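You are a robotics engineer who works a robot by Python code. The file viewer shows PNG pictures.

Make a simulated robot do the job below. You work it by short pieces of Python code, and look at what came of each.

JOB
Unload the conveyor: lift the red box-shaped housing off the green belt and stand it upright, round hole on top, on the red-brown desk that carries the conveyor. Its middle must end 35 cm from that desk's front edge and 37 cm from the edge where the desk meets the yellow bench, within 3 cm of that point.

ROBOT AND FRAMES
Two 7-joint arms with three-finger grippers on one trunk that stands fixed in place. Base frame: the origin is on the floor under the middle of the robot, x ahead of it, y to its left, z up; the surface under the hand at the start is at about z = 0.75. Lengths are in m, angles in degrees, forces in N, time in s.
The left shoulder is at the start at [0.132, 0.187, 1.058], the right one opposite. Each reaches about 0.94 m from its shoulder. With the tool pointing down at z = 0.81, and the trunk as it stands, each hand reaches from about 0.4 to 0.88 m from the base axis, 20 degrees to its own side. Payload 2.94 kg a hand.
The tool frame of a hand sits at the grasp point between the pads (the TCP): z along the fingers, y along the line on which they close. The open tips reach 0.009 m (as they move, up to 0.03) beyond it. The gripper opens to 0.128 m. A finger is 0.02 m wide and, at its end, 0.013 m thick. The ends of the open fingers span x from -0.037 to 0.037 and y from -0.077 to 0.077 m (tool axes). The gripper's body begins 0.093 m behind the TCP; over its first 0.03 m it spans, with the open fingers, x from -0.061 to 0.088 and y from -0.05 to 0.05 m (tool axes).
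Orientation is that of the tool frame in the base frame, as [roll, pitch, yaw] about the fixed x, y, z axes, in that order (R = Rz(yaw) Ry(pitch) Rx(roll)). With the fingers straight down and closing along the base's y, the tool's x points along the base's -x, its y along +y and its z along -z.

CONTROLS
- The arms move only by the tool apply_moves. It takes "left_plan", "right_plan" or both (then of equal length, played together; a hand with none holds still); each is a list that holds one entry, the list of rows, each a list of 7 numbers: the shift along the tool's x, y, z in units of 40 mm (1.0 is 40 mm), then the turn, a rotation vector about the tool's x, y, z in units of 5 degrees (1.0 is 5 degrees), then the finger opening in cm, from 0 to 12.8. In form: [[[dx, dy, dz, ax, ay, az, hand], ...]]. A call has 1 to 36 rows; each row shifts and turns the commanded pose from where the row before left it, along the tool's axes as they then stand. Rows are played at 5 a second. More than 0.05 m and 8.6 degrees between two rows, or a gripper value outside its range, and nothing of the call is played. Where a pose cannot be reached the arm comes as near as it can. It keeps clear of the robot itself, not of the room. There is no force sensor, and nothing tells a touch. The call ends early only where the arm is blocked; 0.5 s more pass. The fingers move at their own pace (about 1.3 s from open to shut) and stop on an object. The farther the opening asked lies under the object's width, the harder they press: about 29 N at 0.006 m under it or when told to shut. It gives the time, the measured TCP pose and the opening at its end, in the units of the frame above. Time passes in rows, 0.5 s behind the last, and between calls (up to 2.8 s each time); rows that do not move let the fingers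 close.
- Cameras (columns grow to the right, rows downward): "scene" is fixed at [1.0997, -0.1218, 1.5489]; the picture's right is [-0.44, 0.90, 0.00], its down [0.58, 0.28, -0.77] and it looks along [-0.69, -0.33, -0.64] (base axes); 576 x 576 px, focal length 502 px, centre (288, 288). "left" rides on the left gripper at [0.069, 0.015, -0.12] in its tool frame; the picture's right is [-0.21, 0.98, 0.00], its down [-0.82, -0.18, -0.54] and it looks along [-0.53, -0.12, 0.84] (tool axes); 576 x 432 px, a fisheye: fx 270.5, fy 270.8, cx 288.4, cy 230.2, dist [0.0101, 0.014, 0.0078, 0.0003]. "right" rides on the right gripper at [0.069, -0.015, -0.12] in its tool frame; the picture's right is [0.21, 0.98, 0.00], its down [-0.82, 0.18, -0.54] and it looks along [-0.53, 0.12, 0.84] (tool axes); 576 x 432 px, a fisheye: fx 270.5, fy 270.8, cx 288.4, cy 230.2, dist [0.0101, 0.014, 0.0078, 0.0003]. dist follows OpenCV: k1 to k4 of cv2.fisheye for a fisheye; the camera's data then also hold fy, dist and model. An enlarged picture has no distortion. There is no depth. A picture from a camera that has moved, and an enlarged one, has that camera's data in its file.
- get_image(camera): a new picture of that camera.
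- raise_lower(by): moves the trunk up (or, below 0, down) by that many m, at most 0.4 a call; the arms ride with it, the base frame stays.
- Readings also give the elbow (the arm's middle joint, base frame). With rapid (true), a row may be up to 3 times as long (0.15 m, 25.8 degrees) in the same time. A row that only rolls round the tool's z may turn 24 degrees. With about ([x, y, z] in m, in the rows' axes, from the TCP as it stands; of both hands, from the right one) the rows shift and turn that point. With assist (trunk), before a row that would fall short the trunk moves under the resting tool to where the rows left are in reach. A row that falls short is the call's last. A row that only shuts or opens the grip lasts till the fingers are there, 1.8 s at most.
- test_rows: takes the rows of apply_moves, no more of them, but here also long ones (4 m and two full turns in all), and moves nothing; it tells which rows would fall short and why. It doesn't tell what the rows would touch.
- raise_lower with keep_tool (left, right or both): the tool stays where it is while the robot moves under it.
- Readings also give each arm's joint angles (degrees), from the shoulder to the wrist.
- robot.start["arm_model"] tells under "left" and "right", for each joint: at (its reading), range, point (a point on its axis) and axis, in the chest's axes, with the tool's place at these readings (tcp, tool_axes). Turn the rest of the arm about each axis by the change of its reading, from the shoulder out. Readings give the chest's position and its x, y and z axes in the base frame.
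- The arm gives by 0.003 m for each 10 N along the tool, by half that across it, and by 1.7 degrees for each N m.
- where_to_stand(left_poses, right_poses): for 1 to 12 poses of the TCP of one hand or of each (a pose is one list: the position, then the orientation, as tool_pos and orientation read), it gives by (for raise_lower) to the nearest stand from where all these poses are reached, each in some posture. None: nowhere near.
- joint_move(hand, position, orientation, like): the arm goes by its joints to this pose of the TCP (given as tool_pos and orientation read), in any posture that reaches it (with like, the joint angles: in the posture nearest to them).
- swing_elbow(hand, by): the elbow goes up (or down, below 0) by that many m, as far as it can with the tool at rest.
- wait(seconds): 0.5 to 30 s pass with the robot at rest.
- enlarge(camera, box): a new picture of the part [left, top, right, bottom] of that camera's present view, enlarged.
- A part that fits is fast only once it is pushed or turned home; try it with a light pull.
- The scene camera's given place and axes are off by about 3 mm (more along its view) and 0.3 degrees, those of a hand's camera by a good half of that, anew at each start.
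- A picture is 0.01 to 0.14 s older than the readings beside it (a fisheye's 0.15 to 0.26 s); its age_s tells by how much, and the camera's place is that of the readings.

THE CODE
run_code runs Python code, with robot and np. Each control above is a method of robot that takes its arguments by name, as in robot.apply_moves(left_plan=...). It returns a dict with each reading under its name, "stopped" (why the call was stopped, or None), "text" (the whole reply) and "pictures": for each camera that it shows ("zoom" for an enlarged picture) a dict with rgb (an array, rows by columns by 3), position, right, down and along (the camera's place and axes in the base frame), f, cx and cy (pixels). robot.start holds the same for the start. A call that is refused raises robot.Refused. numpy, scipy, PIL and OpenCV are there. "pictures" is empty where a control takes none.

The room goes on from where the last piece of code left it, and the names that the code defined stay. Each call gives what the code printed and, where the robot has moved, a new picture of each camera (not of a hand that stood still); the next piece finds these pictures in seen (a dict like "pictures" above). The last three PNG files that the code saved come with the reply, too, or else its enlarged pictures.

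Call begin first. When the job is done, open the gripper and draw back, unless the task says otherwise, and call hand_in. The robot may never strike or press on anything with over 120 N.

Request:
begin()

```text
The code runs in /workdir/runs/start0.
t: 0.0
left_tool_pos: [0.5581, -0.051, 1.0715]
left_orientation: [-180.0, 0.1, -180.0]
left_opening: 0.1279
left_joint angles: [137.7, 43.2, -56.2, 87.4, 104.6, -115.2, 80.7]
left_elbow: [0.4792, 0.2407, 1.1633]
right_tool_pos: [0.3186, -0.4884, 1.061]
right_orientation: [-179.9, 0.1, -180.0]
right_opening: 0.1282
right_joint angles: [-50.1, 82.1, 116.2, 112.0, 115.5, -115.2, 16.2]
right_elbow: [0.024, -0.5442, 1.1432]
trunk travel left (down, up): [-0.25, 0.297]
chest position: [0.0831, 0.0004, 1.0513]
chest axes: [[0.7985, 0.0001, -0.602], [-0.0002, 1.0, 0.0], [0.602, 0.0001, 0.7985]]
at 0 s; pictures: scene, right, left
```

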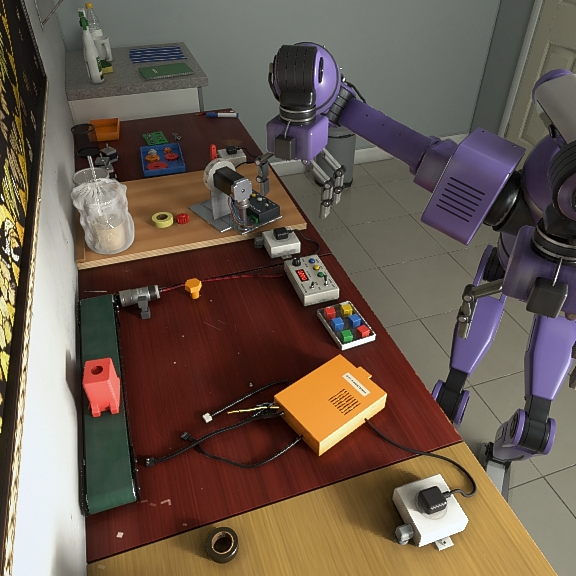

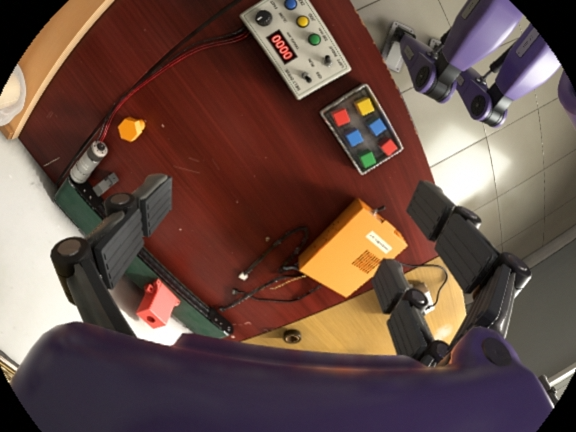

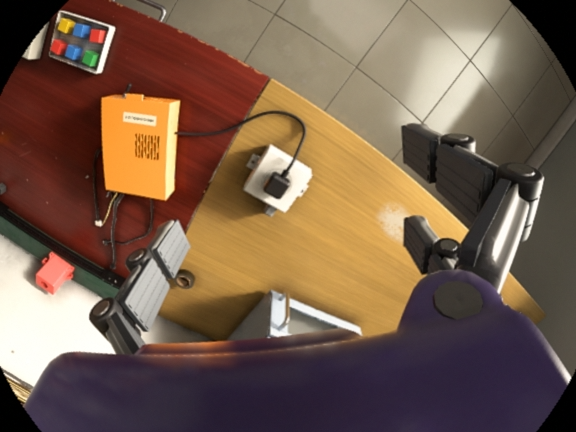

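```python
import numpy as np
from PIL import Image
print(robot.start.keys())
for k,v in robot.start['pictures'].items():
    print(k,{a:b for a,b in v.items() if a!='rgb'})
print(robot.start['arm_model'])
z=robot.enlarge(camera='scene',box=[60,330,160,430])
print(z['text'])
z=robot.enlarge(camera='scene',box=[60,260,360,560])
```

```text
dict_keys(['stopped', 'text', 't', 'left_tool_pos', 'left_orientation', 'left_opening', 'left_joint angles', 'left_elbow', 'right_tool_pos', 'right_orientation', 'right_opening', 'right_joint angles', 'right_elbow', 'trunk travel left (down, up)', 'chest position', 'chest axes', 'pictures', 'arm_model'])
scene {'position': array([ 1.0997, -0.1218,  1.5489]), 'right': array([-0.4376,  0.8992,  0.    ]), 'down': array([ 0.579 ,  0.2818, -0.7651]), 'along': array([-0.688 , -0.3348, -0.6439]), 'f': 502.4, 'cx': 288.0, 'cy': 288.0, 'age_s': 0.044}
right {'position': array([ 0.2494, -0.5038,  1.1824]), 'right': array([-0.2153,  0.9765, -0.0018]), 'down': array([0.8207, 0.182 , 0.5415]), 'along': array([ 0.5292,  0.1151, -0.8406]), 'f': 270.5, 'cx': 288.4, 'cy': 230.2, 'fy': 270.8, 'dist': array([0.0101, 0.014 , 0.0078, 0.0003]), 'model': 'fisheye', 'age_s': 0.226}
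left {'position': array([ 0.4882, -0.0364,  1.193 ]), 'right': array([2.129e-01, 9.770e-01, 7.000e-04]), 'down': array([ 0.8225, -0.1796,  0.5397]), 'along': array([ 0.5274, -0.1144, -0.8419]), 'f': 270.5, 'cx': 288.4, 'cy': 230.2, 'fy': 270.8, 'dist': array([0.0101, 0.014 , 0.0078, 0.0003]), 'model': 'fisheye', 'age_s': 0.19}
{'left': {'at': [137.7, 43.21, -56.23, 87.44, 104.59, -115.17, 80.69], 'range': [[-66.0, 170.0], [-23.0, 147.0], [-147.0, 147.0], [2.0, 144.0], [-164.0, 164.0], [-115.0, 115.0], [-172.0, 172.0]], 'point': [[0.02, 0.1256, 0.0], [0.0345, 0.1875, 0.0358], [0.1006, 0.2118, 0.1193], [0.2495, 0.2403, 0.3265], [0.2537, 0.1525, 0.3958], [0.2221, -0.0516, 0.4936], [0.2552, -0.0516, 0.4497]], 'axis': [[0.0, -0.9553, -0.2955], [-0.7396, -0.1989, 0.643], [-0.6049, -0.2226, -0.7646], [0.7789, -0.3652, -0.5098], [0.1386, 0.8931, -0.4281], [-0.7881, -0.1623, -0.5937], [-0.6017, 0.0, 0.7987]], 'slides': [False, False, False, False, False, False, False], 'tcp': [0.3653, -0.0516, 0.3035], 'tool_axes': [[-0.7987, -0.0004, -0.6017], [-0.0003, 1.0, -0.0003], [0.6017, 0.0, -0.7987]]}, 'right': {'at': [-50.11, 82.12, 116.2, 112.04, 115.48, -115.16, 16.24], 'range': [[-66.0, 170.0], [-23.0, 147.0], [-147.0, 147.0], [2.0, 144.0], [-164.0, 164.0], [-115.0, 115.0], [-172.0, 172.0]], 'point': [[0.02, -0.1256, 0.0], [0.0035, -0.1963, 0.0074], [-0.032, -0.2996, 0.0083], [-0.1042, -0.5439, 0.0395], [-0.0626, -0.5453, 0.1435], [0.0373, -0.4873, 0.3406], [0.0705, -0.4874, 0.2967]], 'axis': [[0.0, -0.9553, 0.2955], [-0.6414, 0.2267, 0.733], [-0.3251, -0.9457, 0.0081], [-0.8823, 0.3063, 0.3573], [0.4374, 0.2538, 0.8627], [0.2229, -0.96, 0.1695], [0.6025, -0.001, -0.7981]], 'slides': [False, False, False, False, False, False, False], 'tcp': [0.1807, -0.4876, 0.1506], 'tool_axes': [[-0.7981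, -0.0003, -0.6025], [0.0004, 1.0, -0.001], [0.6025, -0.001, -0.7981]]}}
5.76 times; it has an f, cx and cy of its own
at 0 s; pictures: 002_zoom.png, 003_zoom.png
```

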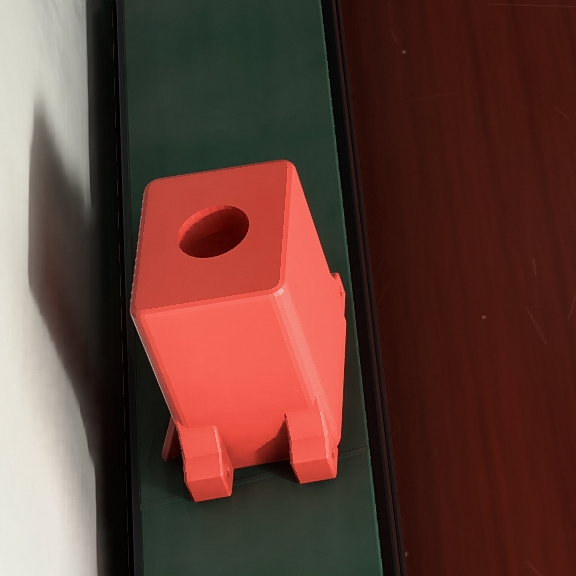

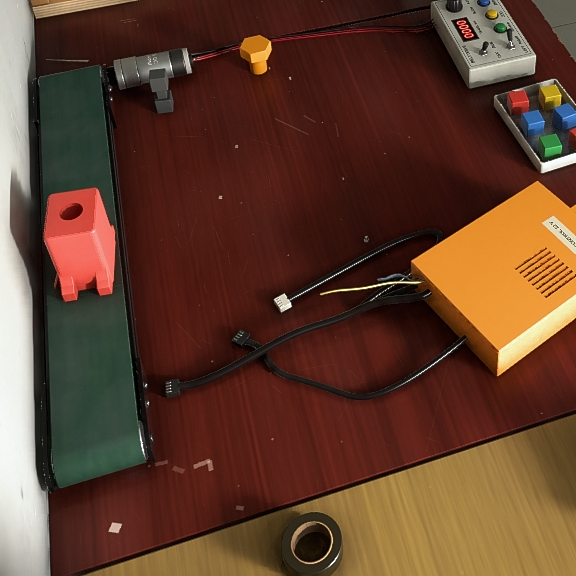

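```python
import cv2
from scipy.spatial.transform import Rotation as Rot
def ray(p,u,v):
    fy=p.get('fy',p['f'])
    x=(u-p['cx'])/p['f']; y=(v-p['cy'])/fy
    if p.get('model')=='fisheye':
        td=np.hypot(x,y); k=p['dist']; t=td
        for _ in range(20):
            t=td/(1+k[0]*t**2+k[1]*t**4+k[2]*t**6+k[3]*t**8)
        s=np.sin(t)/max(td,1e-9)
        d=np.array(p['right'])*x*s+np.array(p['down'])*y*s+np.array(p['along'])*np.cos(t)
    else:
        d=np.array(p['right'])*x+np.array(p['down'])*y+np.array(p['along'])
    return np.array(p['position']),d/np.linalg.norm(d)
def onz(p,u,v,z):
    o,d=ray(p,u,v); return o+d*(z-o[2])/d[2]
def proj(p,X):
    X=np.array(X)-p['position']
    x,y,z=X@p['right'],X@p['down'],X@p['along']
    fy=p.get('fy',p['f'])
    if p.get('model')=='fisheye':
        r=np.hypot(x,y); t=np.arctan2(r,z); k=p['dist']
        td=t*(1+k[0]*t**2+k[1]*t**4+k[2]*t**6+k[3]*t**8)
        return np.array([p['cx']+p['f']*td*x/r,p['cy']+fy*td*y/r])
    return np.array([p['cx']+p['f']*x/z,p['cy']+fy*y/z])
def tri(*rs):
    A=np.zeros((3,3));b=np.zeros(3)
    for o,d in rs:
        M=np.eye(3)-np.outer(d,d);A+=M;b+=M@o
    X=np.linalg.solve(A,b)
    return X,[np.linalg.norm(np.cross(X-o,d)) for o,d in rs]
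np.set_printoptions(precision=4,suppress=True)
S=robot.start['pictures']
for k in S:
    Image.fromarray(S[k]['rgb']).resize((S[k]['rgb'].shape[1]*2,S[k]['rgb'].shape[0]*2),Image.LANCZOS).save(f's_{k}.png')
for uv in [(463,441),(87,563),(300,225),(290,200),(545,575),(79,268),(97,369),(85,514),(137,503),(80,297),(113,294)]:
    print(uv,onz(S['scene'],*uv,0.75))
```

```text
(463, 441) [ 0.4947 -0.0633  0.75  ]
(87, 563) [ 0.9524 -0.528   0.75  ]
(300, 225) [-0.0245 -0.6301  0.75  ]
(290, 200) [-0.1399 -0.7181  0.75  ]
(545, 575) [0.6702 0.0897 0.75  ]
(79, 268) [ 0.4108 -1.0596  0.75  ]
(97, 369) [ 0.6537 -0.7791  0.75  ]
(85, 514) [ 0.897  -0.5838  0.75  ]
(137, 503) [ 0.8458 -0.5203  0.75  ]
(80, 297) [ 0.4966 -0.9747  0.75  ]
(113, 294) [ 0.453  -0.9104  0.75  ]
at 0 s; pictures: s_scene.png, s_right.png, s_left.png
```

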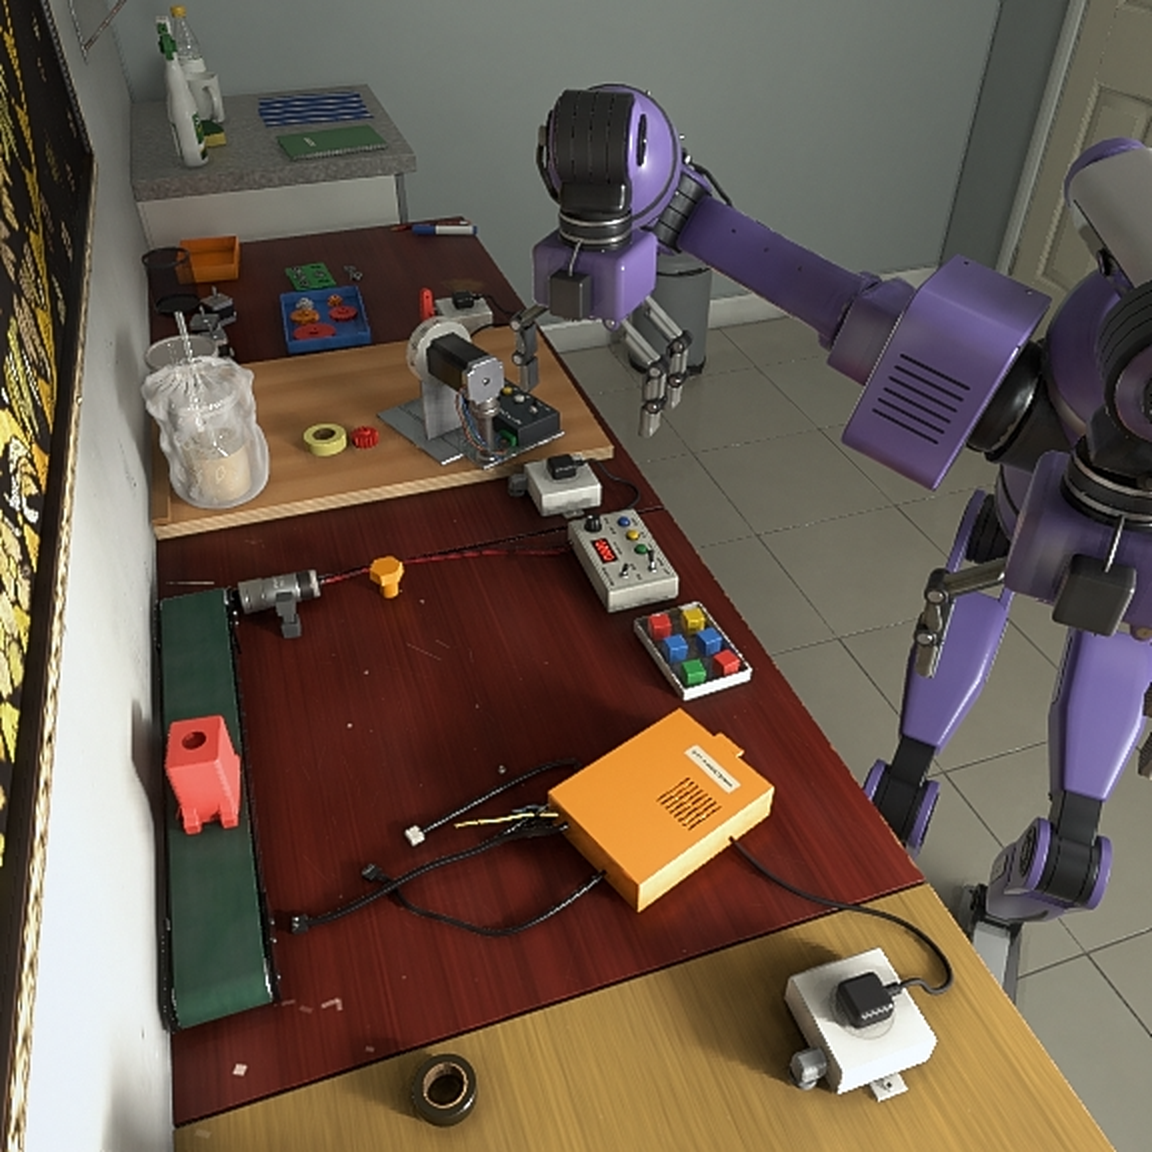

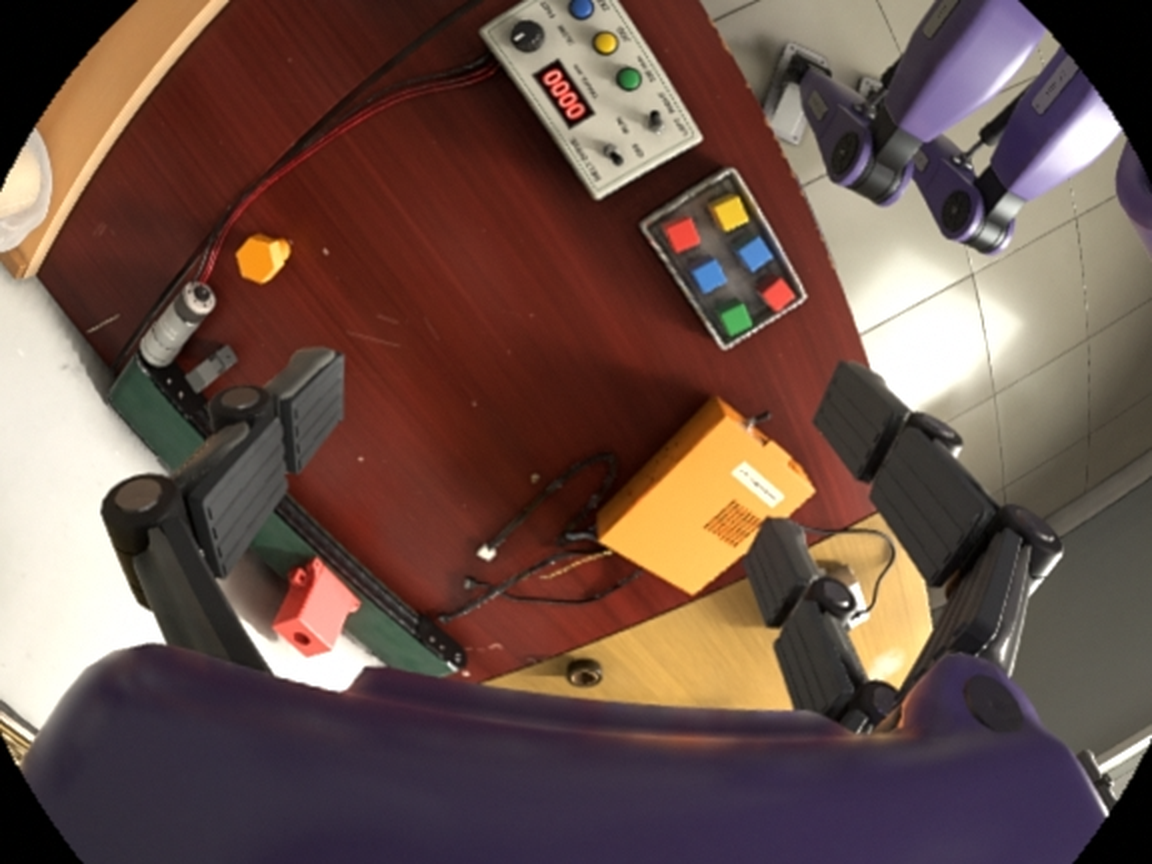

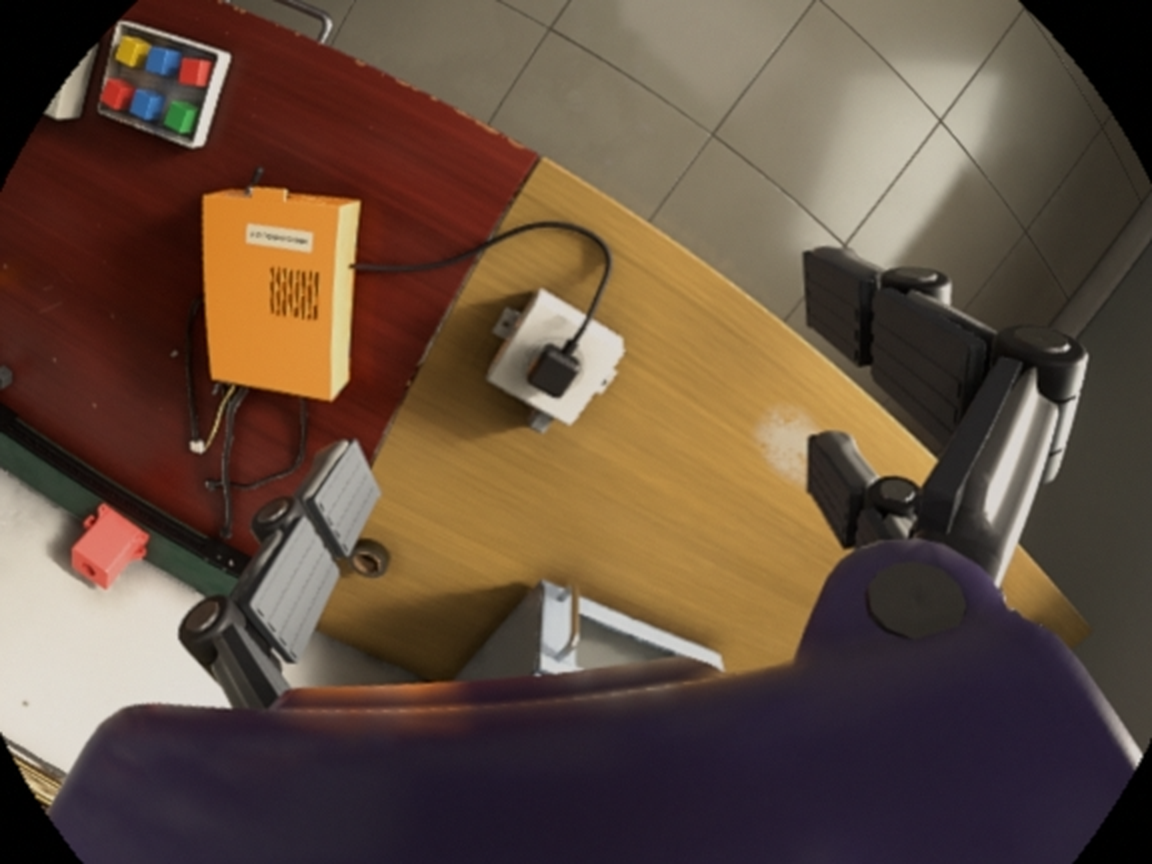

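```python
sc,R_,L_=S['scene'],S['right'],S['left']
print('corner',tri(ray(sc,462.5,441),ray(L_,270.5,78)))
print('hole',tri(ray(sc,97,370),ray(L_,44.5,286),ray(R_,151.5,319.5)))
print('tape',tri(ray(sc,222,540),ray(L_,185,280),ray(R_,292,337)))
print('white plug',tri(ray(sc,207,417),ray(L_,98.5,223),ray(R_,243,275.5)))
print('green cube',tri(ray(sc,346.5,333.5),ray(L_,90,58),ray(R_,368,160)))
zs={}
zs['a']=robot.enlarge(camera='scene',box=[400,380,520,500])['pictures']['zoom']
zs['b']=robot.enlarge(camera='right',box=[110,250,210,350])['pictures']['zoom']
zs['c']=robot.enlarge(camera='left',box=[10,230,110,330])['pictures']['zoom']
```

```text
corner (array([ 0.4868, -0.0641,  0.7393]), [np.float64(0.0007607744868294947), np.float64(0.0007607744868294876)])
hole (array([ 0.721 , -0.6856,  0.8677]), [np.float64(0.004012657580283629), np.float64(0.0011970649393444634), np.float64(0.003885152791890853)])
tape (array([ 0.8413, -0.3608,  0.7606]), [np.float64(0.00237687081752006), np.float64(0.0034126822245027244), np.float64(0.0034537896112438004)])
white plug (array([ 0.6548, -0.5125,  0.7506]), [np.float64(0.0034979189946103832), np.float64(0.00010834418634541549), np.float64(0.003588396681973608)])
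green cube (array([ 0.348 , -0.3476,  0.7675]), [np.float64(0.0017101337544718378), np.float64(0.0011455583958950763), np.float64(0.0023943176100904616)])
at 0 s; pictures: 004_zoom.png, 005_zoom.png, 006_zoom.png
```

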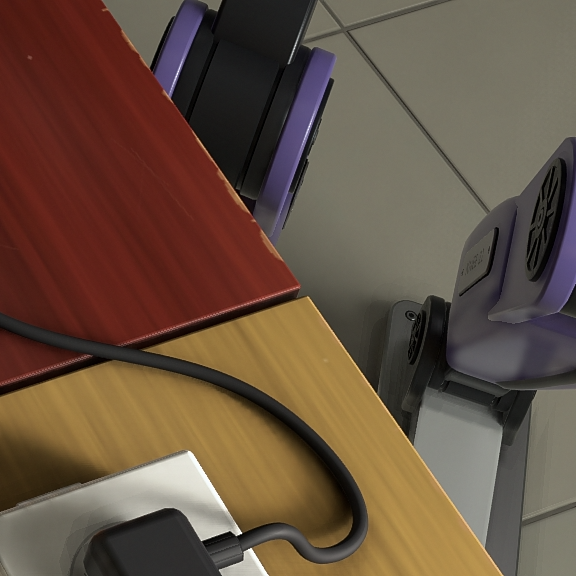

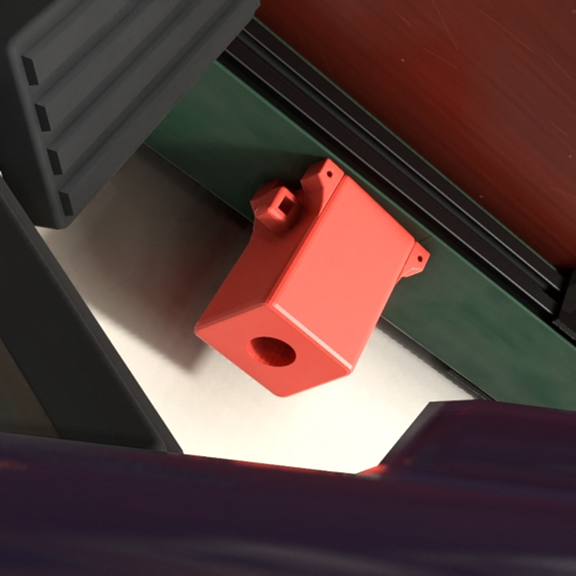

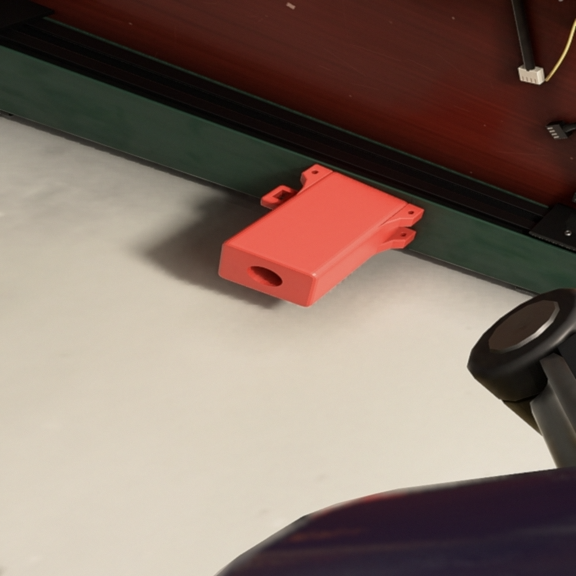

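```python
zs['h']=robot.enlarge(camera='scene',box=[60,330,160,430])['pictures']['zoom']
h,b,c=zs['h'],zs['b'],zs['c']
print('hole',tri(ray(h,214,231),ray(b,272,351),ray(c,265,276)))
# top corners: front-far(-along), front-near, back-near, back-far
print('front far',tri(ray(h,293,160),ray(b,270,304),ray(c,222,243)))
print('front near',tri(ray(h,285,290),ray(b,354,371),ray(c,315,277)))
print('back near',tri(ray(h,130,315),ray(b,281,399),ray(c,309,307)))
print('back far',tri(ray(h,146,181),ray(b,193,330),ray(c,218,276)))
print('lug hole near',tri(ray(h,332,454),ray(b,420,259),ray(c,411,213)))
print('lug hole far',tri(ray(h,340,293),ray(b,329,174),ray(c,315,172)))
for k in 'hbc': print({a:bb for a,bb in zs[k].items() if a!='rgb'})
zs['d']=robot.enlarge(camera='left',box=[220,30,320,130])['pictures']['zoom']
zs['e']=robot.enlarge(camera='right',box=[390,200,490,300])['pictures']['zoom']
zs['f']=robot.enlarge(camera='scene',box=[60,476,160,576])['pictures']['zoom']
```

```text
hole (array([ 0.7196, -0.687 ,  0.8665]), [np.float64(0.004452258100173116), np.float64(0.0050316808263136), np.float64(0.0006606712139089758)])
front far (array([ 0.6857, -0.685 ,  0.8669]), [np.float64(0.004785632287535763), np.float64(0.004758750503335889), np.float64(0.0008176986582123742)])
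front near (array([ 0.728 , -0.652 ,  0.8661]), [np.float64(0.0046403874549190765), np.float64(0.004670180375752674), np.float64(4.2545253879538594e-05)])
back near (array([ 0.7558, -0.6864,  0.8659]), [np.float64(0.003885885881270728), np.float64(0.005067138797843269), np.float64(0.001336945688925586)])
back far (array([ 0.7127, -0.7205,  0.8661]), [np.float64(0.0042948701652803), np.float64(0.004752194648467003), np.float64(0.000581303458023392)])
lug hole near (array([ 0.7342, -0.6486,  0.7942]), [np.float64(0.004528387254958451), np.float64(0.004844603160335552), np.float64(0.0005201394318466718)])
lug hole far (array([ 0.6815, -0.6907,  0.7937]), [np.float64(0.004956701303534947), np.float64(0.005354221086385682), np.float64(0.0006773003648865559)])
{'position': array([ 1.0997, -0.1218,  1.5489]), 'right': array([-0.4376,  0.8992,  0.    ]), 'down': array([ 0.579 ,  0.2818, -0.7651]), 'along': array([-0.688 , -0.3348, -0.6439]), 'f': 2893.7, 'cx': 1313.3, 'cy': -241.9, 'age_s': 0.044}
{'position': array([ 0.2494, -0.5038,  1.1824]), 'right': array([-0.2153,  0.9765, -0.0018]), 'down': array([0.8207, 0.182 , 0.5415]), 'along': array([ 0.5292,  0.1151, -0.8406]), 'f': 1088.4, 'cx': 900.8, 'cy': -55.2, 'age_s': 0.226}
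{'position': array([ 0.4882, -0.0364,  1.193 ]), 'right': array([0.2129, 0.977 , 0.0007]), 'down': array([ 0.8225, -0.1796,  0.5397]), 'along': array([ 0.5274, -0.1144, -0.8419]), 'f': 653.9, 'cx': 1077.8, 'cy': 95.1, 'age_s': 0.19}
at 0 s; pictures: 008_zoom.png, 009_zoom.png, 010_zoom.png
```

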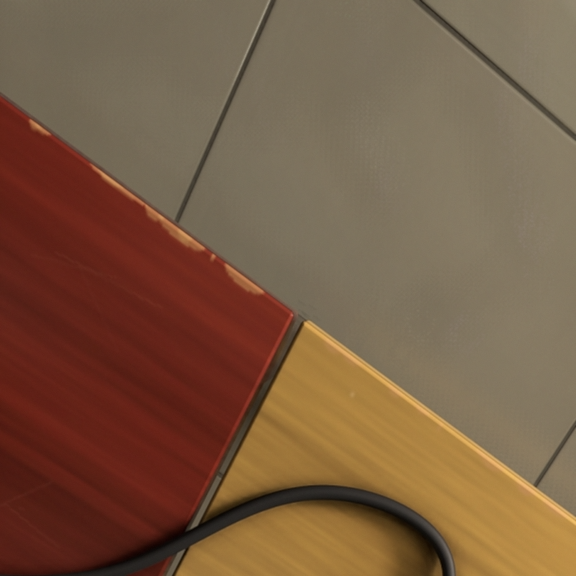

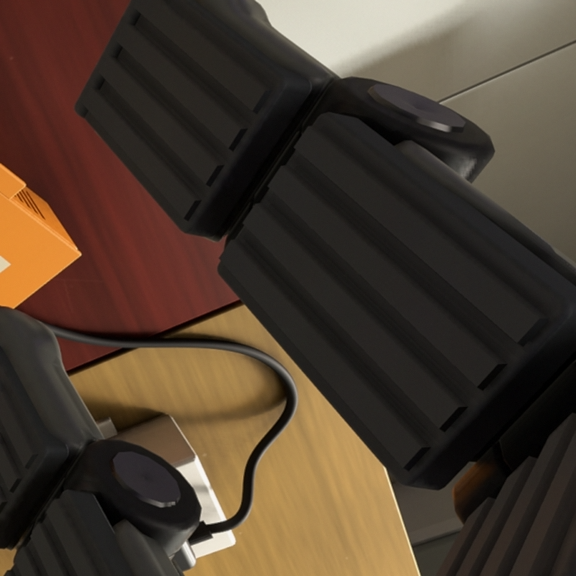

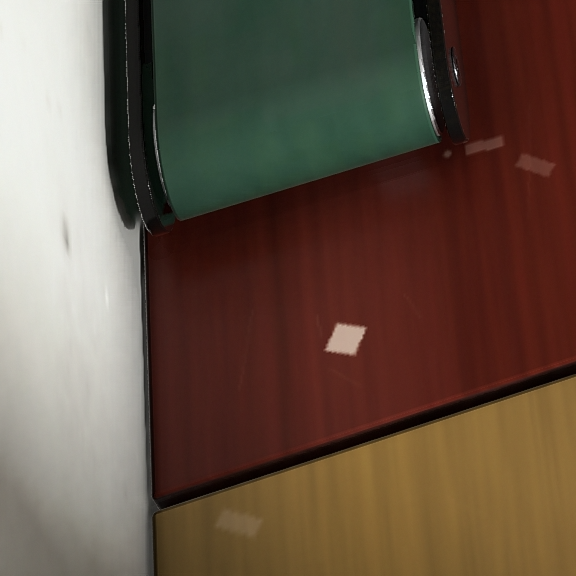

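```python
a,d,e,f=zs['a'],zs['d'],zs['e'],zs['f']
print('corner',tri(ray(a,299.5,286.5),ray(d,293,314)))
for z in (0.74,0.745,0.75):
    print(z)
    print(' corner',onz(a,299.5,286.5,z),onz(d,293,314,z))
    print(' back corner',onz(f,154,499,z), onz(f,575,360,z))
    print(' front edge',onz(a,101,0,z),onz(d,0,95,z))
zs['g']=robot.enlarge(camera='scene',box=[280,210,400,330])['pictures']['zoom']
zs['i']=robot.enlarge(camera='scene',box=[140,290,280,430])['pictures']['zoom']
zs['j']=robot.enlarge(camera='right',box=[130,100,330,300])['pictures']['zoom']
```

```text
corner (array([ 0.4854, -0.0657,  0.7413]), [np.float64(0.0015341066378015053), np.float64(0.0015341066378015337)])
0.74
 corner [ 0.4848 -0.0641  0.74  ] [ 0.4851 -0.0673  0.74  ]
 back corner [ 0.9503 -0.5338  0.74  ] [ 0.8728 -0.456   0.74  ]
 front edge [ 0.3797 -0.1683  0.74  ] [ 0.4067 -0.1448  0.74  ]
0.745
 corner [ 0.4886 -0.0644  0.745 ] [ 0.4851 -0.0669  0.745 ]
 back corner [ 0.9512 -0.5313  0.745 ] [ 0.8742 -0.454   0.745 ]
 front edge [ 0.3841 -0.168   0.745 ] [ 0.4076 -0.1436  0.745 ]
0.75
 corner [ 0.4924 -0.0648  0.75  ] [ 0.4852 -0.0666  0.75  ]
 back corner [ 0.9522 -0.5287  0.75  ] [ 0.8756 -0.4519  0.75  ]
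 front edge [ 0.3886 -0.1677  0.75  ] [ 0.4085 -0.1424  0.75  ]
at 0 s; pictures: 011_zoom.png, 012_zoom.png, 013_zoom.png
```

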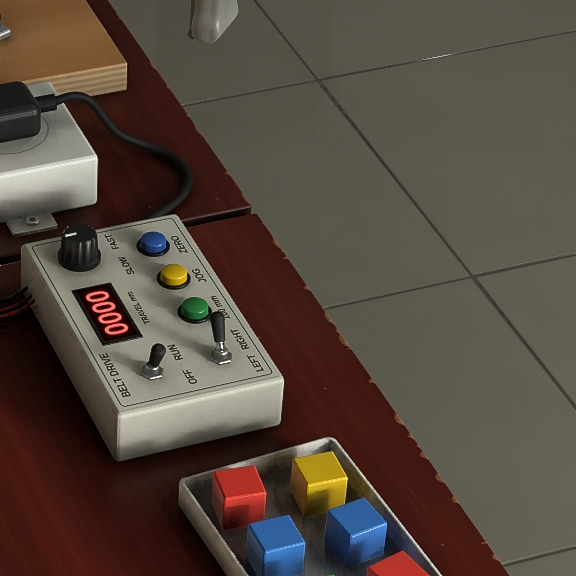

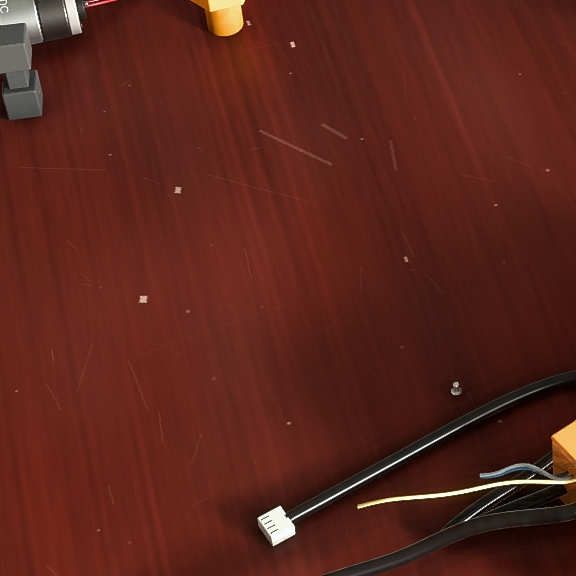

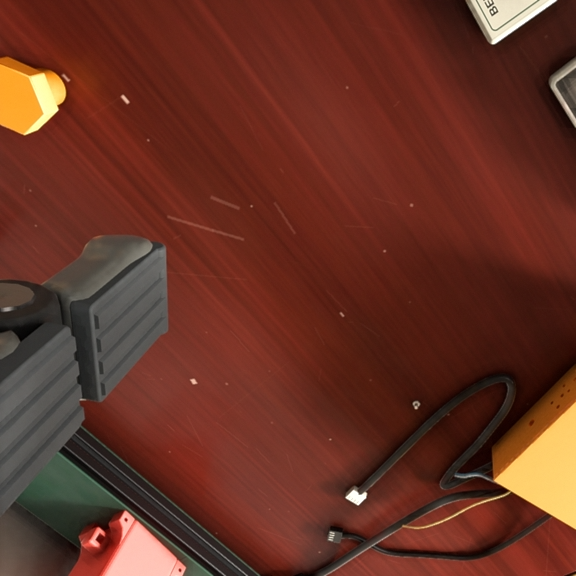

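```python
g,i_,j=zs['g'],zs['i'],zs['j']
for p1,p2 in [((143,299),(193,381)),((406,259),(342,314)),((292,44),(125,99)),((495,205),(384,251)),((547,170),(411,205))]:
    print(tri(ray(i_,*p1),ray(j,*p2)))
for z in (0.742,0.75):
    c0=onz(a,299.5,286.5,z); c1=onz(g,256,214,z); c2=onz(f,154,499,z)
    print(z,c0,c1,c2,np.linalg.norm(c1-c0),np.linalg.norm(c2-c0),np.degrees(np.arctan2(*(c0-c1)[[1,0]])),np.degrees(np.arctan2(*(c2-c0)[[1,0]])))
```

```text
(array([ 0.5664, -0.6523,  0.7469]), [np.float64(0.005051584562599326), np.float64(0.0050515845625993434)])
(array([ 0.4831, -0.5445,  0.7451]), [np.float64(0.00412986834130931), np.float64(0.004129868341309162)])
(array([ 0.3631, -0.6928,  0.7444]), [np.float64(0.0052809193737724455), np.float64(0.005280919373772794)])
(array([ 0.4276, -0.5214,  0.744 ]), [np.float64(0.003924964988466789), np.float64(0.00392496498846676)])
(array([ 0.3912, -0.5085,  0.7432]), [np.float64(0.003752957116612586), np.float64(0.0037529571166124097)])
0.742 [ 0.4863 -0.0642  0.742 ] [ 0.0574 -0.4925  0.742 ] [ 0.9507 -0.5328  0.742 ] 0.6060954807980795 0.659686549412888 44.955270211610674 -45.258192088673674
0.75 [ 0.4924 -0.0648  0.75  ] [ 0.0677 -0.4888  0.75  ] [ 0.9522 -0.5287  0.75  ] 0.6000863547026715 0.6531460953351793 44.95527021161068 -45.258192088673674
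at 0 s; pictures: none, as the robot has not moved
```

```python
C0=np.array([0.488,-0.066,0]); U=np.array([-1,-1,0])/2**.5; W=np.array([1,-1,0])/2**.5
def uw(X): X=np.array(X); return np.array([(X-C0)@U,(X-C0)@W,X[2]])
def fromuw(u,w,z): return C0+u*U+w*W+np.array([0,0,z])
def Rt(az,t,roll=0):
    az,t=np.radians([az,t])
    z=np.array([np.cos(az)*np.sin(t),np.sin(az)*np.sin(t),-np.cos(t)]); y=np.array([-np.sin(az),np.cos(az),0])
    return np.c_[np.cross(y,z),y,z]@Rot.from_euler('z',roll,degrees=True).as_matrix()
def eul(R): return Rot.from_matrix(R).as_euler('xyz',degrees=True)
def mat(e): return Rot.from_euler('xyz',e,degrees=True).as_matrix()
last=robot.start
def cur(hand='right'): return np.array(last[hand+'_tool_pos']),mat(last[hand+'_orientation'])
def rows_to(p0,R0,p1,R1,op,step=0.03,ang=6,n=None):
    rv=Rot.from_matrix(R0.T@R1).as_rotvec()
    if n is None: n=int(max(1,np.ceil(np.linalg.norm(p1-p0)/step),np.ceil(np.degrees(np.linalg.norm(rv))/ang)))
    rows=[];R=R0.copy()
    for k in range(n):
        dp=R.T@((p1-p0)/n)
        rows.append([*(dp/0.04),*(np.degrees(rv/n)/5),op])
        R=R@Rot.from_rotvec(rv/n).as_matrix()
    return [[float(x) for x in r] for r in rows]
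def path(wps,op,hand='right',start=None,**kw):
    p,R=start or cur(hand); rows=[]
    for p1,R1 in wps:
        p1=np.array(p1,float); rows+=rows_to(p,R,p1,R1,op,**kw); p,R=p1,R1
    return rows
H=np.array([0.7205,-0.686,0.843]); G=fromuw(0.37,0.35,0.803); print(G,uw(H))
for t in (20,30,45,60,75,90):
  for roll in (0,180):
    R=Rt(-52,t,roll)
    r=robot.where_to_stand(right_poses=[[*map(float,H),*map(float,eul(R))],[*map(float,H+[0,0,0.05]),*map(float,eul(R))],[*map(float,G),*map(float,eul(R))]])
    print(t,roll,r['text'])
```

```text
[ 0.4739 -0.5751  0.803 ] [0.274  0.6028 0.843 ]
20 0 by: None
20 180 by: None
30 0 by: None
30 180 by: None
45 0 by: -0.1
45 180 by: -0.1
60 0 by: -0.2
60 180 by: -0.2
75 0 by: -0.1
75 180 by: -0.1
solution.py:74: UserWarning: Gimbal lock detected. Setting third angle to zero since it is not possible to uniquely determine all angles.
90 0 by: -0.1
90 180 by: -0.1
at 0 s; pictures: scene
```

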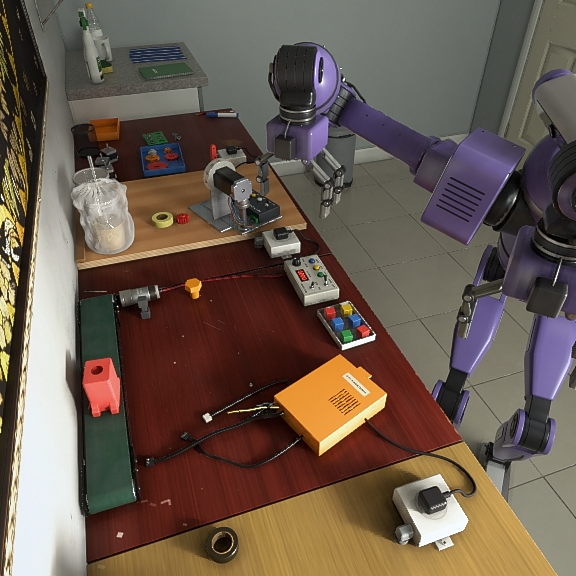

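```python
for t in (45,55,65):
  for roll in (0,180):
    R=Rt(-52,t,roll)
    for nm,P in (('H',H),('G',G)):
        r=robot.where_to_stand(right_poses=[[*map(float,P),*map(float,eul(R))]])
        print(t,roll,nm,r['text'])
for t in (45,55,65):
    R=Rt(-52,t)
    rows=path([(H-R[:,2]*0.15+[0,0,0.05],R),(H-R[:,2]*0.08,R),(H,R),(H+[0,0,0.05],R),(G+[0,0,0.09],R),(G,R)],10,step=0.05,ang=8)
    print(t,len(rows),robot.test_rows(right_plan=[rows])['text'])
```

```text
45 0 H by: -0.1
45 0 G by: 0.0
45 180 H by: -0.1
45 180 G by: 0.0
55 0 H by: -0.2
55 0 G by: 0.0
55 180 H by: -0.2
55 180 G by: 0.0
65 0 H by: -0.1
65 0 G by: 0.0
65 180 H by: -0.1
65 180 G by: 0.0
45 24 every row is in reach
55 25 every row is in reach
65 26 every row is in reach
at 0 s; pictures: scene
```

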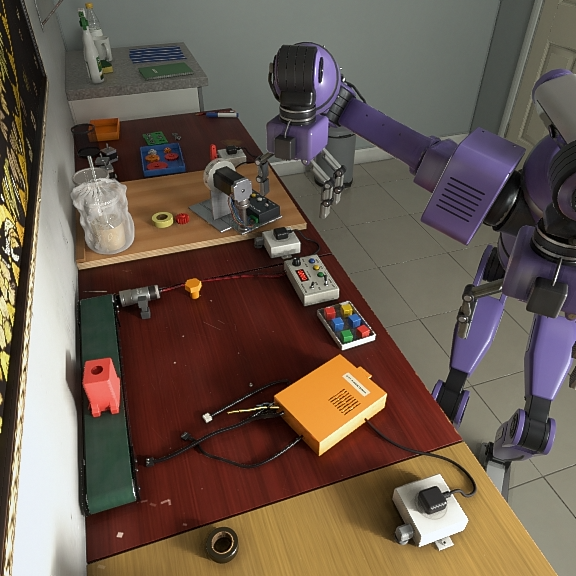

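```python
def go(wps,op,hand='right',**kw):
    global last
    rows=path(wps,op,hand,**kw)
    assert len(rows)<=36,len(rows)
    last=robot.apply_moves(**{hand+'_plan':[rows]})
    print(last['text'])
    return last
def grip(op,n=1,hand='right'):
    global last
    last=robot.apply_moves(**{hand+'_plan':[[[0,0,0,0,0,0,op]]*n]}); print(last['text']); return last
R=Rt(-52,55)
go([(H-R[:,2]*0.16+[0,0,0.03],R)],5.4,step=0.025,ang=5)
z=robot.enlarge(camera='scene',box=[60,220,300,460]); zs['k']=z['pictures']['zoom']
```

```text
t: 3.5
left_tool_pos: [0.558, -0.0509, 1.0716]
left_orientation: [-180.0, 0.1, -180.0]
left_opening: 0.1279
left_joint angles: [137.6, 43.2, -56.3, 87.5, 104.5, -115.1, 80.7]
left_elbow: [0.4789, 0.243, 1.1609]
right_tool_pos: [0.642, -0.5834, 0.9649]
right_orientation: [-179.8, 54.6, 128.4]
right_opening: 0.0539
right_joint angles: [-46.9, 110.0, 81.1, 101.1, 47.6, -73.8, 87.1]
right_elbow: [0.2037, -0.5334, 1.1401]
right joints allow a turn about the tool's z of: [80.0, -260.0]
trunk travel left (down, up): [-0.25, 0.297]
chest position: [0.0831, 0.0005, 1.0509]
chest axes: [[0.799, 0.0, -0.6013], [0.0, 1.0, 0.0], [0.6013, 0.0, 0.799]]
at 4 s; pictures: scene, right, 044_zoom.png
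```

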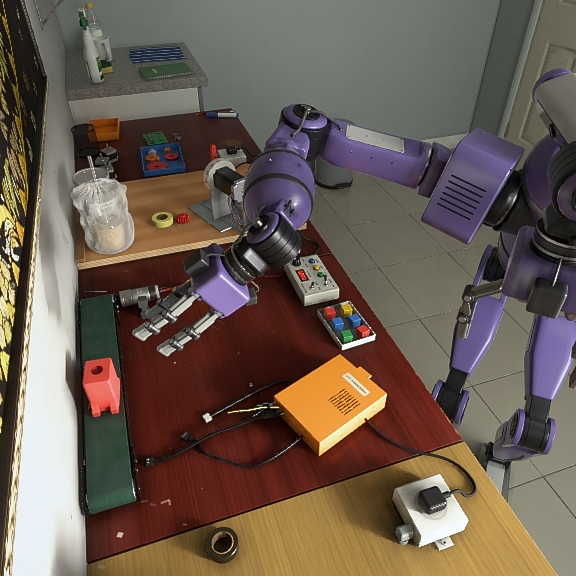

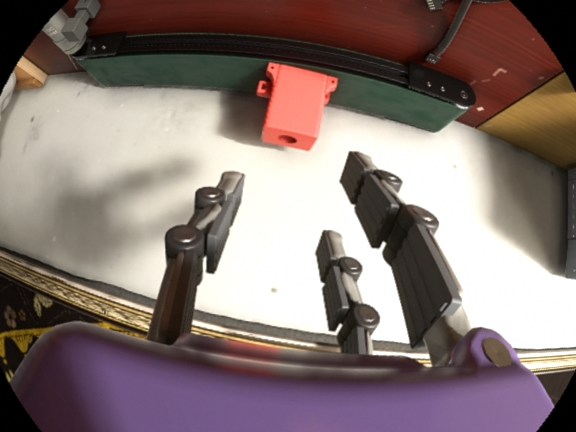

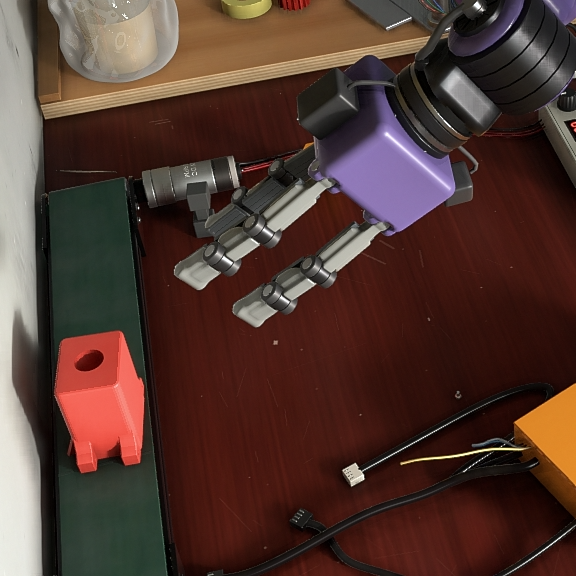

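```python
P1=dict(seen); pose1=cur()
zs['m']=robot.enlarge(camera='right',box=[240,50,350,160])['pictures']['zoom']
zs['n']=robot.enlarge(camera='right',box=[200,130,420,350])['pictures']['zoom']
zs['o']=robot.enlarge(camera='scene',box=[120,275,220,375])['pictures']['zoom']
```

```text
at 4 s; pictures: 046_zoom.png, 047_zoom.png, 048_zoom.png
```

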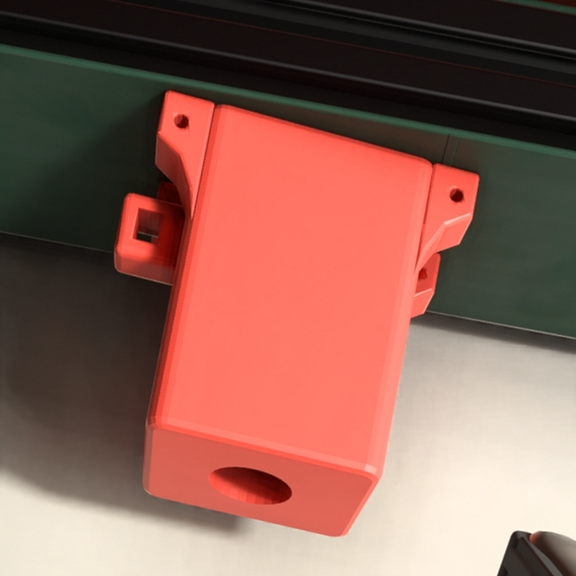

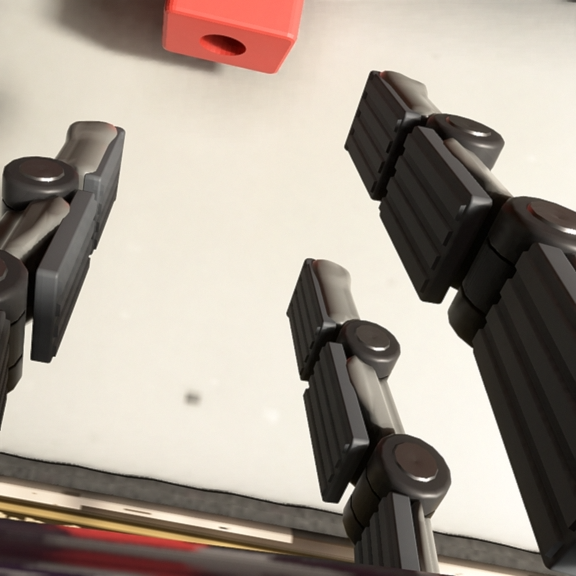

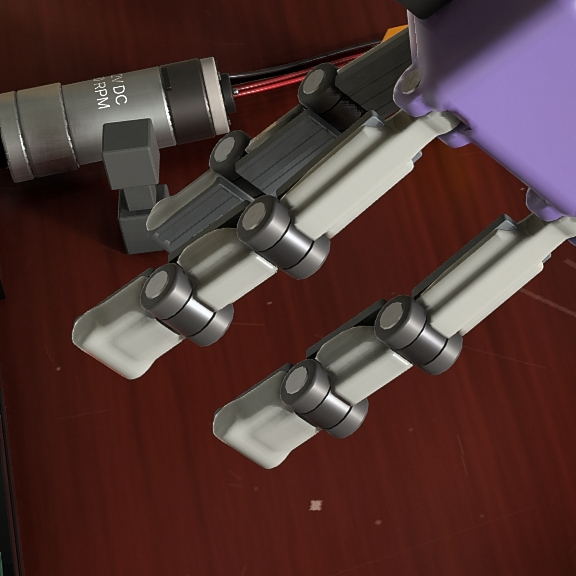

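```python
m,n_,o=zs['m'],zs['n'],zs['o']
def show(nm,*rs):
    X,e=tri(*rs); print(nm,X,'uw',uw(X),np.round(e,4)); return X
for nm,ph,pb,pc,pm in [('hole',(214,231),(272,351),(265,276),(251,486)),('ff',(293,160),(270,304),(222,243),(147,424)),('fn',(285,290),(354,371),(315,277),(380,474)),('bn',(130,315),(281,399),(309,307),(345,538)),('bf',(146,181),(193,330),(218,276),(142,491)),('lugn',(332,454),(420,259),(411,213),(456,194)),('lugf',(340,293),(329,174),(315,172),(181,120))]:
    show(nm+' h+m',ray(h,*ph),ray(m,*pm)); show(nm+' c+m',ray(c,*pc),ray(m,*pm)); show(nm+' b+m',ray(b,*pb),ray(m,*pm))
show('foot far',ray(b,328,157),ray(m,165,91),ray(c,316,163))
show('foot near',ray(b,431,253),ray(m,479,173),ray(c,425,210))
show('sq hole',ray(b,286,204),ray(m,148,225),ray(c,282,195))
show('sq lug top front',ray(b,271,219),ray(m,116,252),ray(c,260,199))
show('near lug top',ray(b,405,270),ray(m,417,270),ray(h,312,410))
p,R=pose1
for nm,po,pn in [('upper tip inner -x',(73,322),(289,313)),('lower tip -x',(216,416),(346,147))]:
    X,e=tri(ray(o,*po),ray(n_,*pn)); print(nm,R.T@(X-p),e)
# tips assuming y=+-0.027
for nm,pn,y in [('up a',(289,313),.027),('up b',(307,260),.027),('up c',(299,376),.027),('lo a',(346,147),.027),('lo b',(374,71),.027),('lo c',(373,196),.027),('lo d',(407,113),.027),('th a',(124,128),-.027),('th b',(118,192),-.027)]:
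    oo,dd=ray(n_,*pn); oo=R.T@(oo-p); dd=R.T@dd; print(nm,oo+dd*(y-oo[1])/dd[1])
```

```text
hole h+m [ 0.7195 -0.6835  0.8689] uw [0.273  0.6004 0.8689] [0.0035 0.0035]
hole c+m [ 0.7188 -0.6855  0.869 ] uw [0.2748 0.6013 0.869 ] [0.0022 0.0022]
hole b+m [ 0.7236 -0.692   0.8678] uw [0.276  0.6093 0.8678] [0.0003 0.0003]
ff h+m [ 0.6855 -0.6823  0.8687] uw [0.2962 0.5755 0.8687] [0.0042 0.0042]
ff c+m [ 0.6849 -0.6855  0.869 ] uw [0.2988 0.5773 0.869 ] [0.0021 0.0021]
ff b+m [ 0.6867 -0.6886  0.8698] uw [0.2998 0.5807 0.8698] [0.0001 0.0001]
fn h+m [ 0.7277 -0.6492  0.868 ] uw [0.2429 0.5819 0.868 ] [0.0037 0.0037]
fn c+m [ 0.7281 -0.6524  0.8679] uw [0.2449 0.5844 0.8679] [0.0018 0.0018]
fn b+m [ 0.7321 -0.6569  0.8668] uw [0.2452 0.5904 0.8668] [0.0004 0.0004]
bn h+m [ 0.7556 -0.6835  0.8682] uw [0.2475 0.6259 0.8682] [0.0032 0.0032]
bn c+m [ 0.7546 -0.6847  0.8681] uw [0.249  0.626  0.8681] [0.0025 0.0025]
bn b+m [ 0.7604 -0.6913  0.8672] uw [0.2496 0.6348 0.8672] [0.0002 0.0002]
bf h+m [ 0.7122 -0.7178  0.8677] uw [0.3023 0.6194 0.8677] [0.0036 0.0036]
bf c+m [ 0.7122 -0.7207  0.8677] uw [0.3044 0.6214 0.8677] [0.002 0.002]
bf b+m [ 0.7143 -0.7245  0.8683] uw [0.3056 0.6257 0.8683] [0.0002 0.0002]
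lugn h+m [ 0.7341 -0.6467  0.7963] uw [0.2366 0.5846 0.7963] [0.0041 0.0041]
lugn c+m [ 0.7361 -0.6523  0.7937] uw [0.2392 0.59   0.7937] [0.0022 0.0022]
lugn b+m [ 0.7372 -0.6532  0.7953] uw [0.239  0.5914 0.7953] [0. 0.]
lugf h+m [ 0.6819 -0.6872  0.7968] uw [0.3022 0.5763 0.7968] [0.0041 0.0041]
lugf c+m [ 0.6833 -0.6949  0.7929] uw [0.3066 0.5828 0.7929] [0.0023 0.0023]
lugf b+m [ 0.6848 -0.6959  0.7946] uw [0.3062 0.5846 0.7946] [0.0001 0.0001]
foot far [ 0.68   -0.6987  0.7866] uw [0.3116 0.5831 0.7866] [0.0015 0.0021 0.0036]
foot near [ 0.7407 -0.6502  0.7865] uw [0.2344 0.5918 0.7865] [0.001  0.0019 0.0028]
sq hole [ 0.6881 -0.7074  0.8125] uw [0.312  0.5951 0.8125] [0.0013 0.0017 0.0029]
sq lug top front [ 0.6818 -0.7069  0.8249] uw [0.3161 0.5902 0.8249] [0.0033 0.0007 0.0037]
near lug top [ 0.731  -0.6541  0.8114] uw [0.244  0.5877 0.8114] [0.0028 0.0058 0.0049]
upper tip inner -x [-0.0357  0.029   0.0276] [np.float64(0.0032080077730646727), np.float64(0.003208007773064561)]
lower tip -x [0.0185 0.0293 0.0282] [np.float64(0.0037663731796316667), np.float64(0.0037663731796314655)]
up a [-0.0383  0.027   0.0272]
up b [-0.0193  0.027   0.0277]
up c [-0.0372  0.027  -0.0009]
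lo a [0.0155 0.027  0.028 ]
lo b [0.0356 0.027  0.0268]
lo c [ 0.0176  0.027  -0.0032]
lo d [ 0.0363  0.027  -0.004 ]
th a [ 0.0165 -0.027   0.008 ]
th b [-0.0031 -0.027   0.0155]
at 4 s; pictures: none, as the robot has not moved
```

```python
def zoom_at(cam,X,half,pic=None):
    pic=pic or last['pictures'][cam]
    u,v=proj(pic,X); Wd,Ht=pic['rgb'].shape[1],pic['rgb'].shape[0]
    l=int(np.clip(u-half,0,Wd-2*half)); t=int(np.clip(v-half,0,Ht-2*half))
    return robot.enlarge(camera=cam,box=[l,t,l+2*half,t+2*half])['pictures']['zoom']
R=Rt(-52,48); Hc=np.array([0.720,-0.686,0.83])
base=H-R[:,2]*0.13
go([(base+R[:,1]*0.06,R)],9.0,step=0.02,ang=4)
zs['s1']=zoom_at('right',Hc,75)
go([(base-R[:,1]*0.08,R)],9.0,step=0.02,ang=4)
zs['s2']=zoom_at('right',Hc,75)
```

```text
t: 4.8
left_tool_pos: [0.558, -0.051, 1.0716]
left_orientation: [-180.0, 0.1, -180.0]
left_opening: 0.1279
left_joint angles: [137.6, 43.2, -56.3, 87.5, 104.5, -115.1, 80.7]
left_elbow: [0.4789, 0.243, 1.1609]
right_tool_pos: [0.7087, -0.5713, 0.9305]
right_orientation: [-179.7, 48.1, 127.9]
right_opening: 0.0902
right_joint angles: [-47.8, 122.3, 78.3, 83.9, 57.0, -68.6, 83.3]
right_elbow: [0.274, -0.5003, 1.1335]
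right joints allow a turn about the tool's z of: [90.0, -260.0]
trunk travel left (down, up): [-0.25, 0.297]
chest position: [0.0831, 0.0004, 1.0509]
chest axes: [[0.799, 0.0, -0.6013], [0.0, 1.0, 0.0], [0.6013, 0.0, 0.799]]
Traceback (most recent call last):
  File "code12", line 10, in <module>
    zs['s1']=zoom_at('right',Hc,75)
             ~~~~~~~^^^^^^^^^^^^^^^
  File "code12", line 3, in zoom_at
    pic=pic or last['pictures'][cam]
               ~~~~~~~~~~~~~~~~^^^^^
KeyError: 'right'
at 5 s; pictures: scene, right
```

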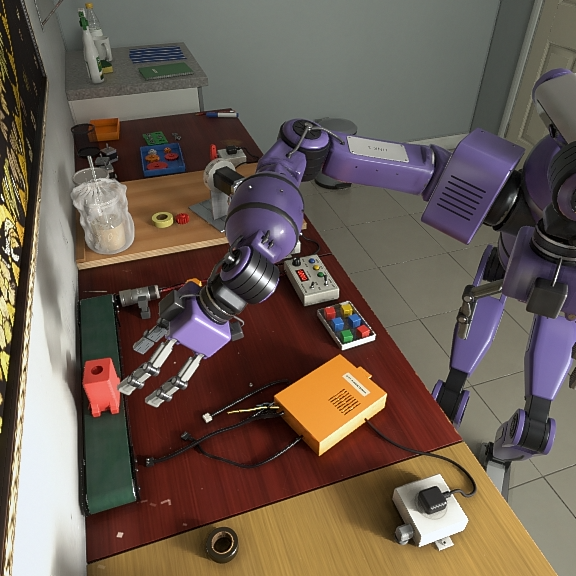

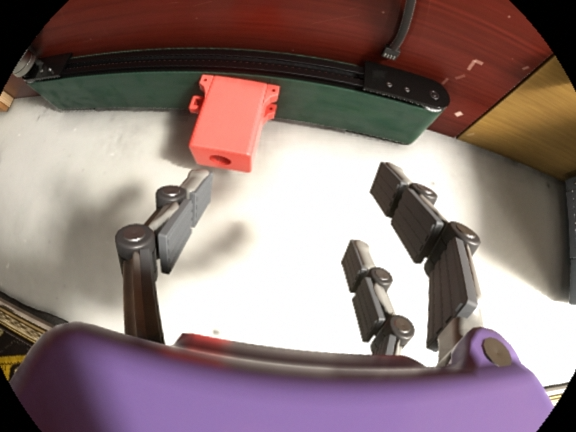

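```python
def zoom_at(cam,X,half):
    pic=robot.get_image(camera=cam)['pictures'][cam]
    u,v=proj(pic,X); Wd,Ht=pic['rgb'].shape[1],pic['rgb'].shape[0]
    l=int(np.clip(u-half,0,Wd-2*half)); t=int(np.clip(v-half,0,Ht-2*half))
    return robot.enlarge(camera=cam,box=[l,t,l+2*half,t+2*half])['pictures']['zoom']
zs['s1']=zoom_at('right',Hc,65)
go([(base-R[:,1]*0.08,R)],9.0,step=0.02,ang=4)
zs['s2']=zoom_at('right',Hc,65)
```

```text
t: 6.7
left_tool_pos: [0.5578, -0.051, 1.0717]
left_orientation: [-180.0, 0.1, -180.0]
left_opening: 0.1279
left_joint angles: [137.5, 43.2, -56.2, 87.5, 104.5, -115.1, 80.7]
left_elbow: [0.4789, 0.243, 1.1609]
right_tool_pos: [0.5939, -0.6609, 0.9281]
right_orientation: [179.3, 48.2, 127.3]
right_opening: 0.0902
right_joint angles: [-45.6, 101.6, 75.1, 96.9, 54.7, -63.1, 77.7]
right_elbow: [0.154, -0.5501, 1.1315]
right joints allow a turn about the tool's z of: [90.0, -250.0]
trunk travel left (down, up): [-0.25, 0.297]
chest position: [0.0829, 0.0004, 1.0509]
chest axes: [[0.7991, 0.0001, -0.6011], [-0.0001, 1.0, 0.0001], [0.6011, 0.0, 0.7991]]
at 7 s; pictures: scene, right, 052_zoom.png, 055_zoom.png
```

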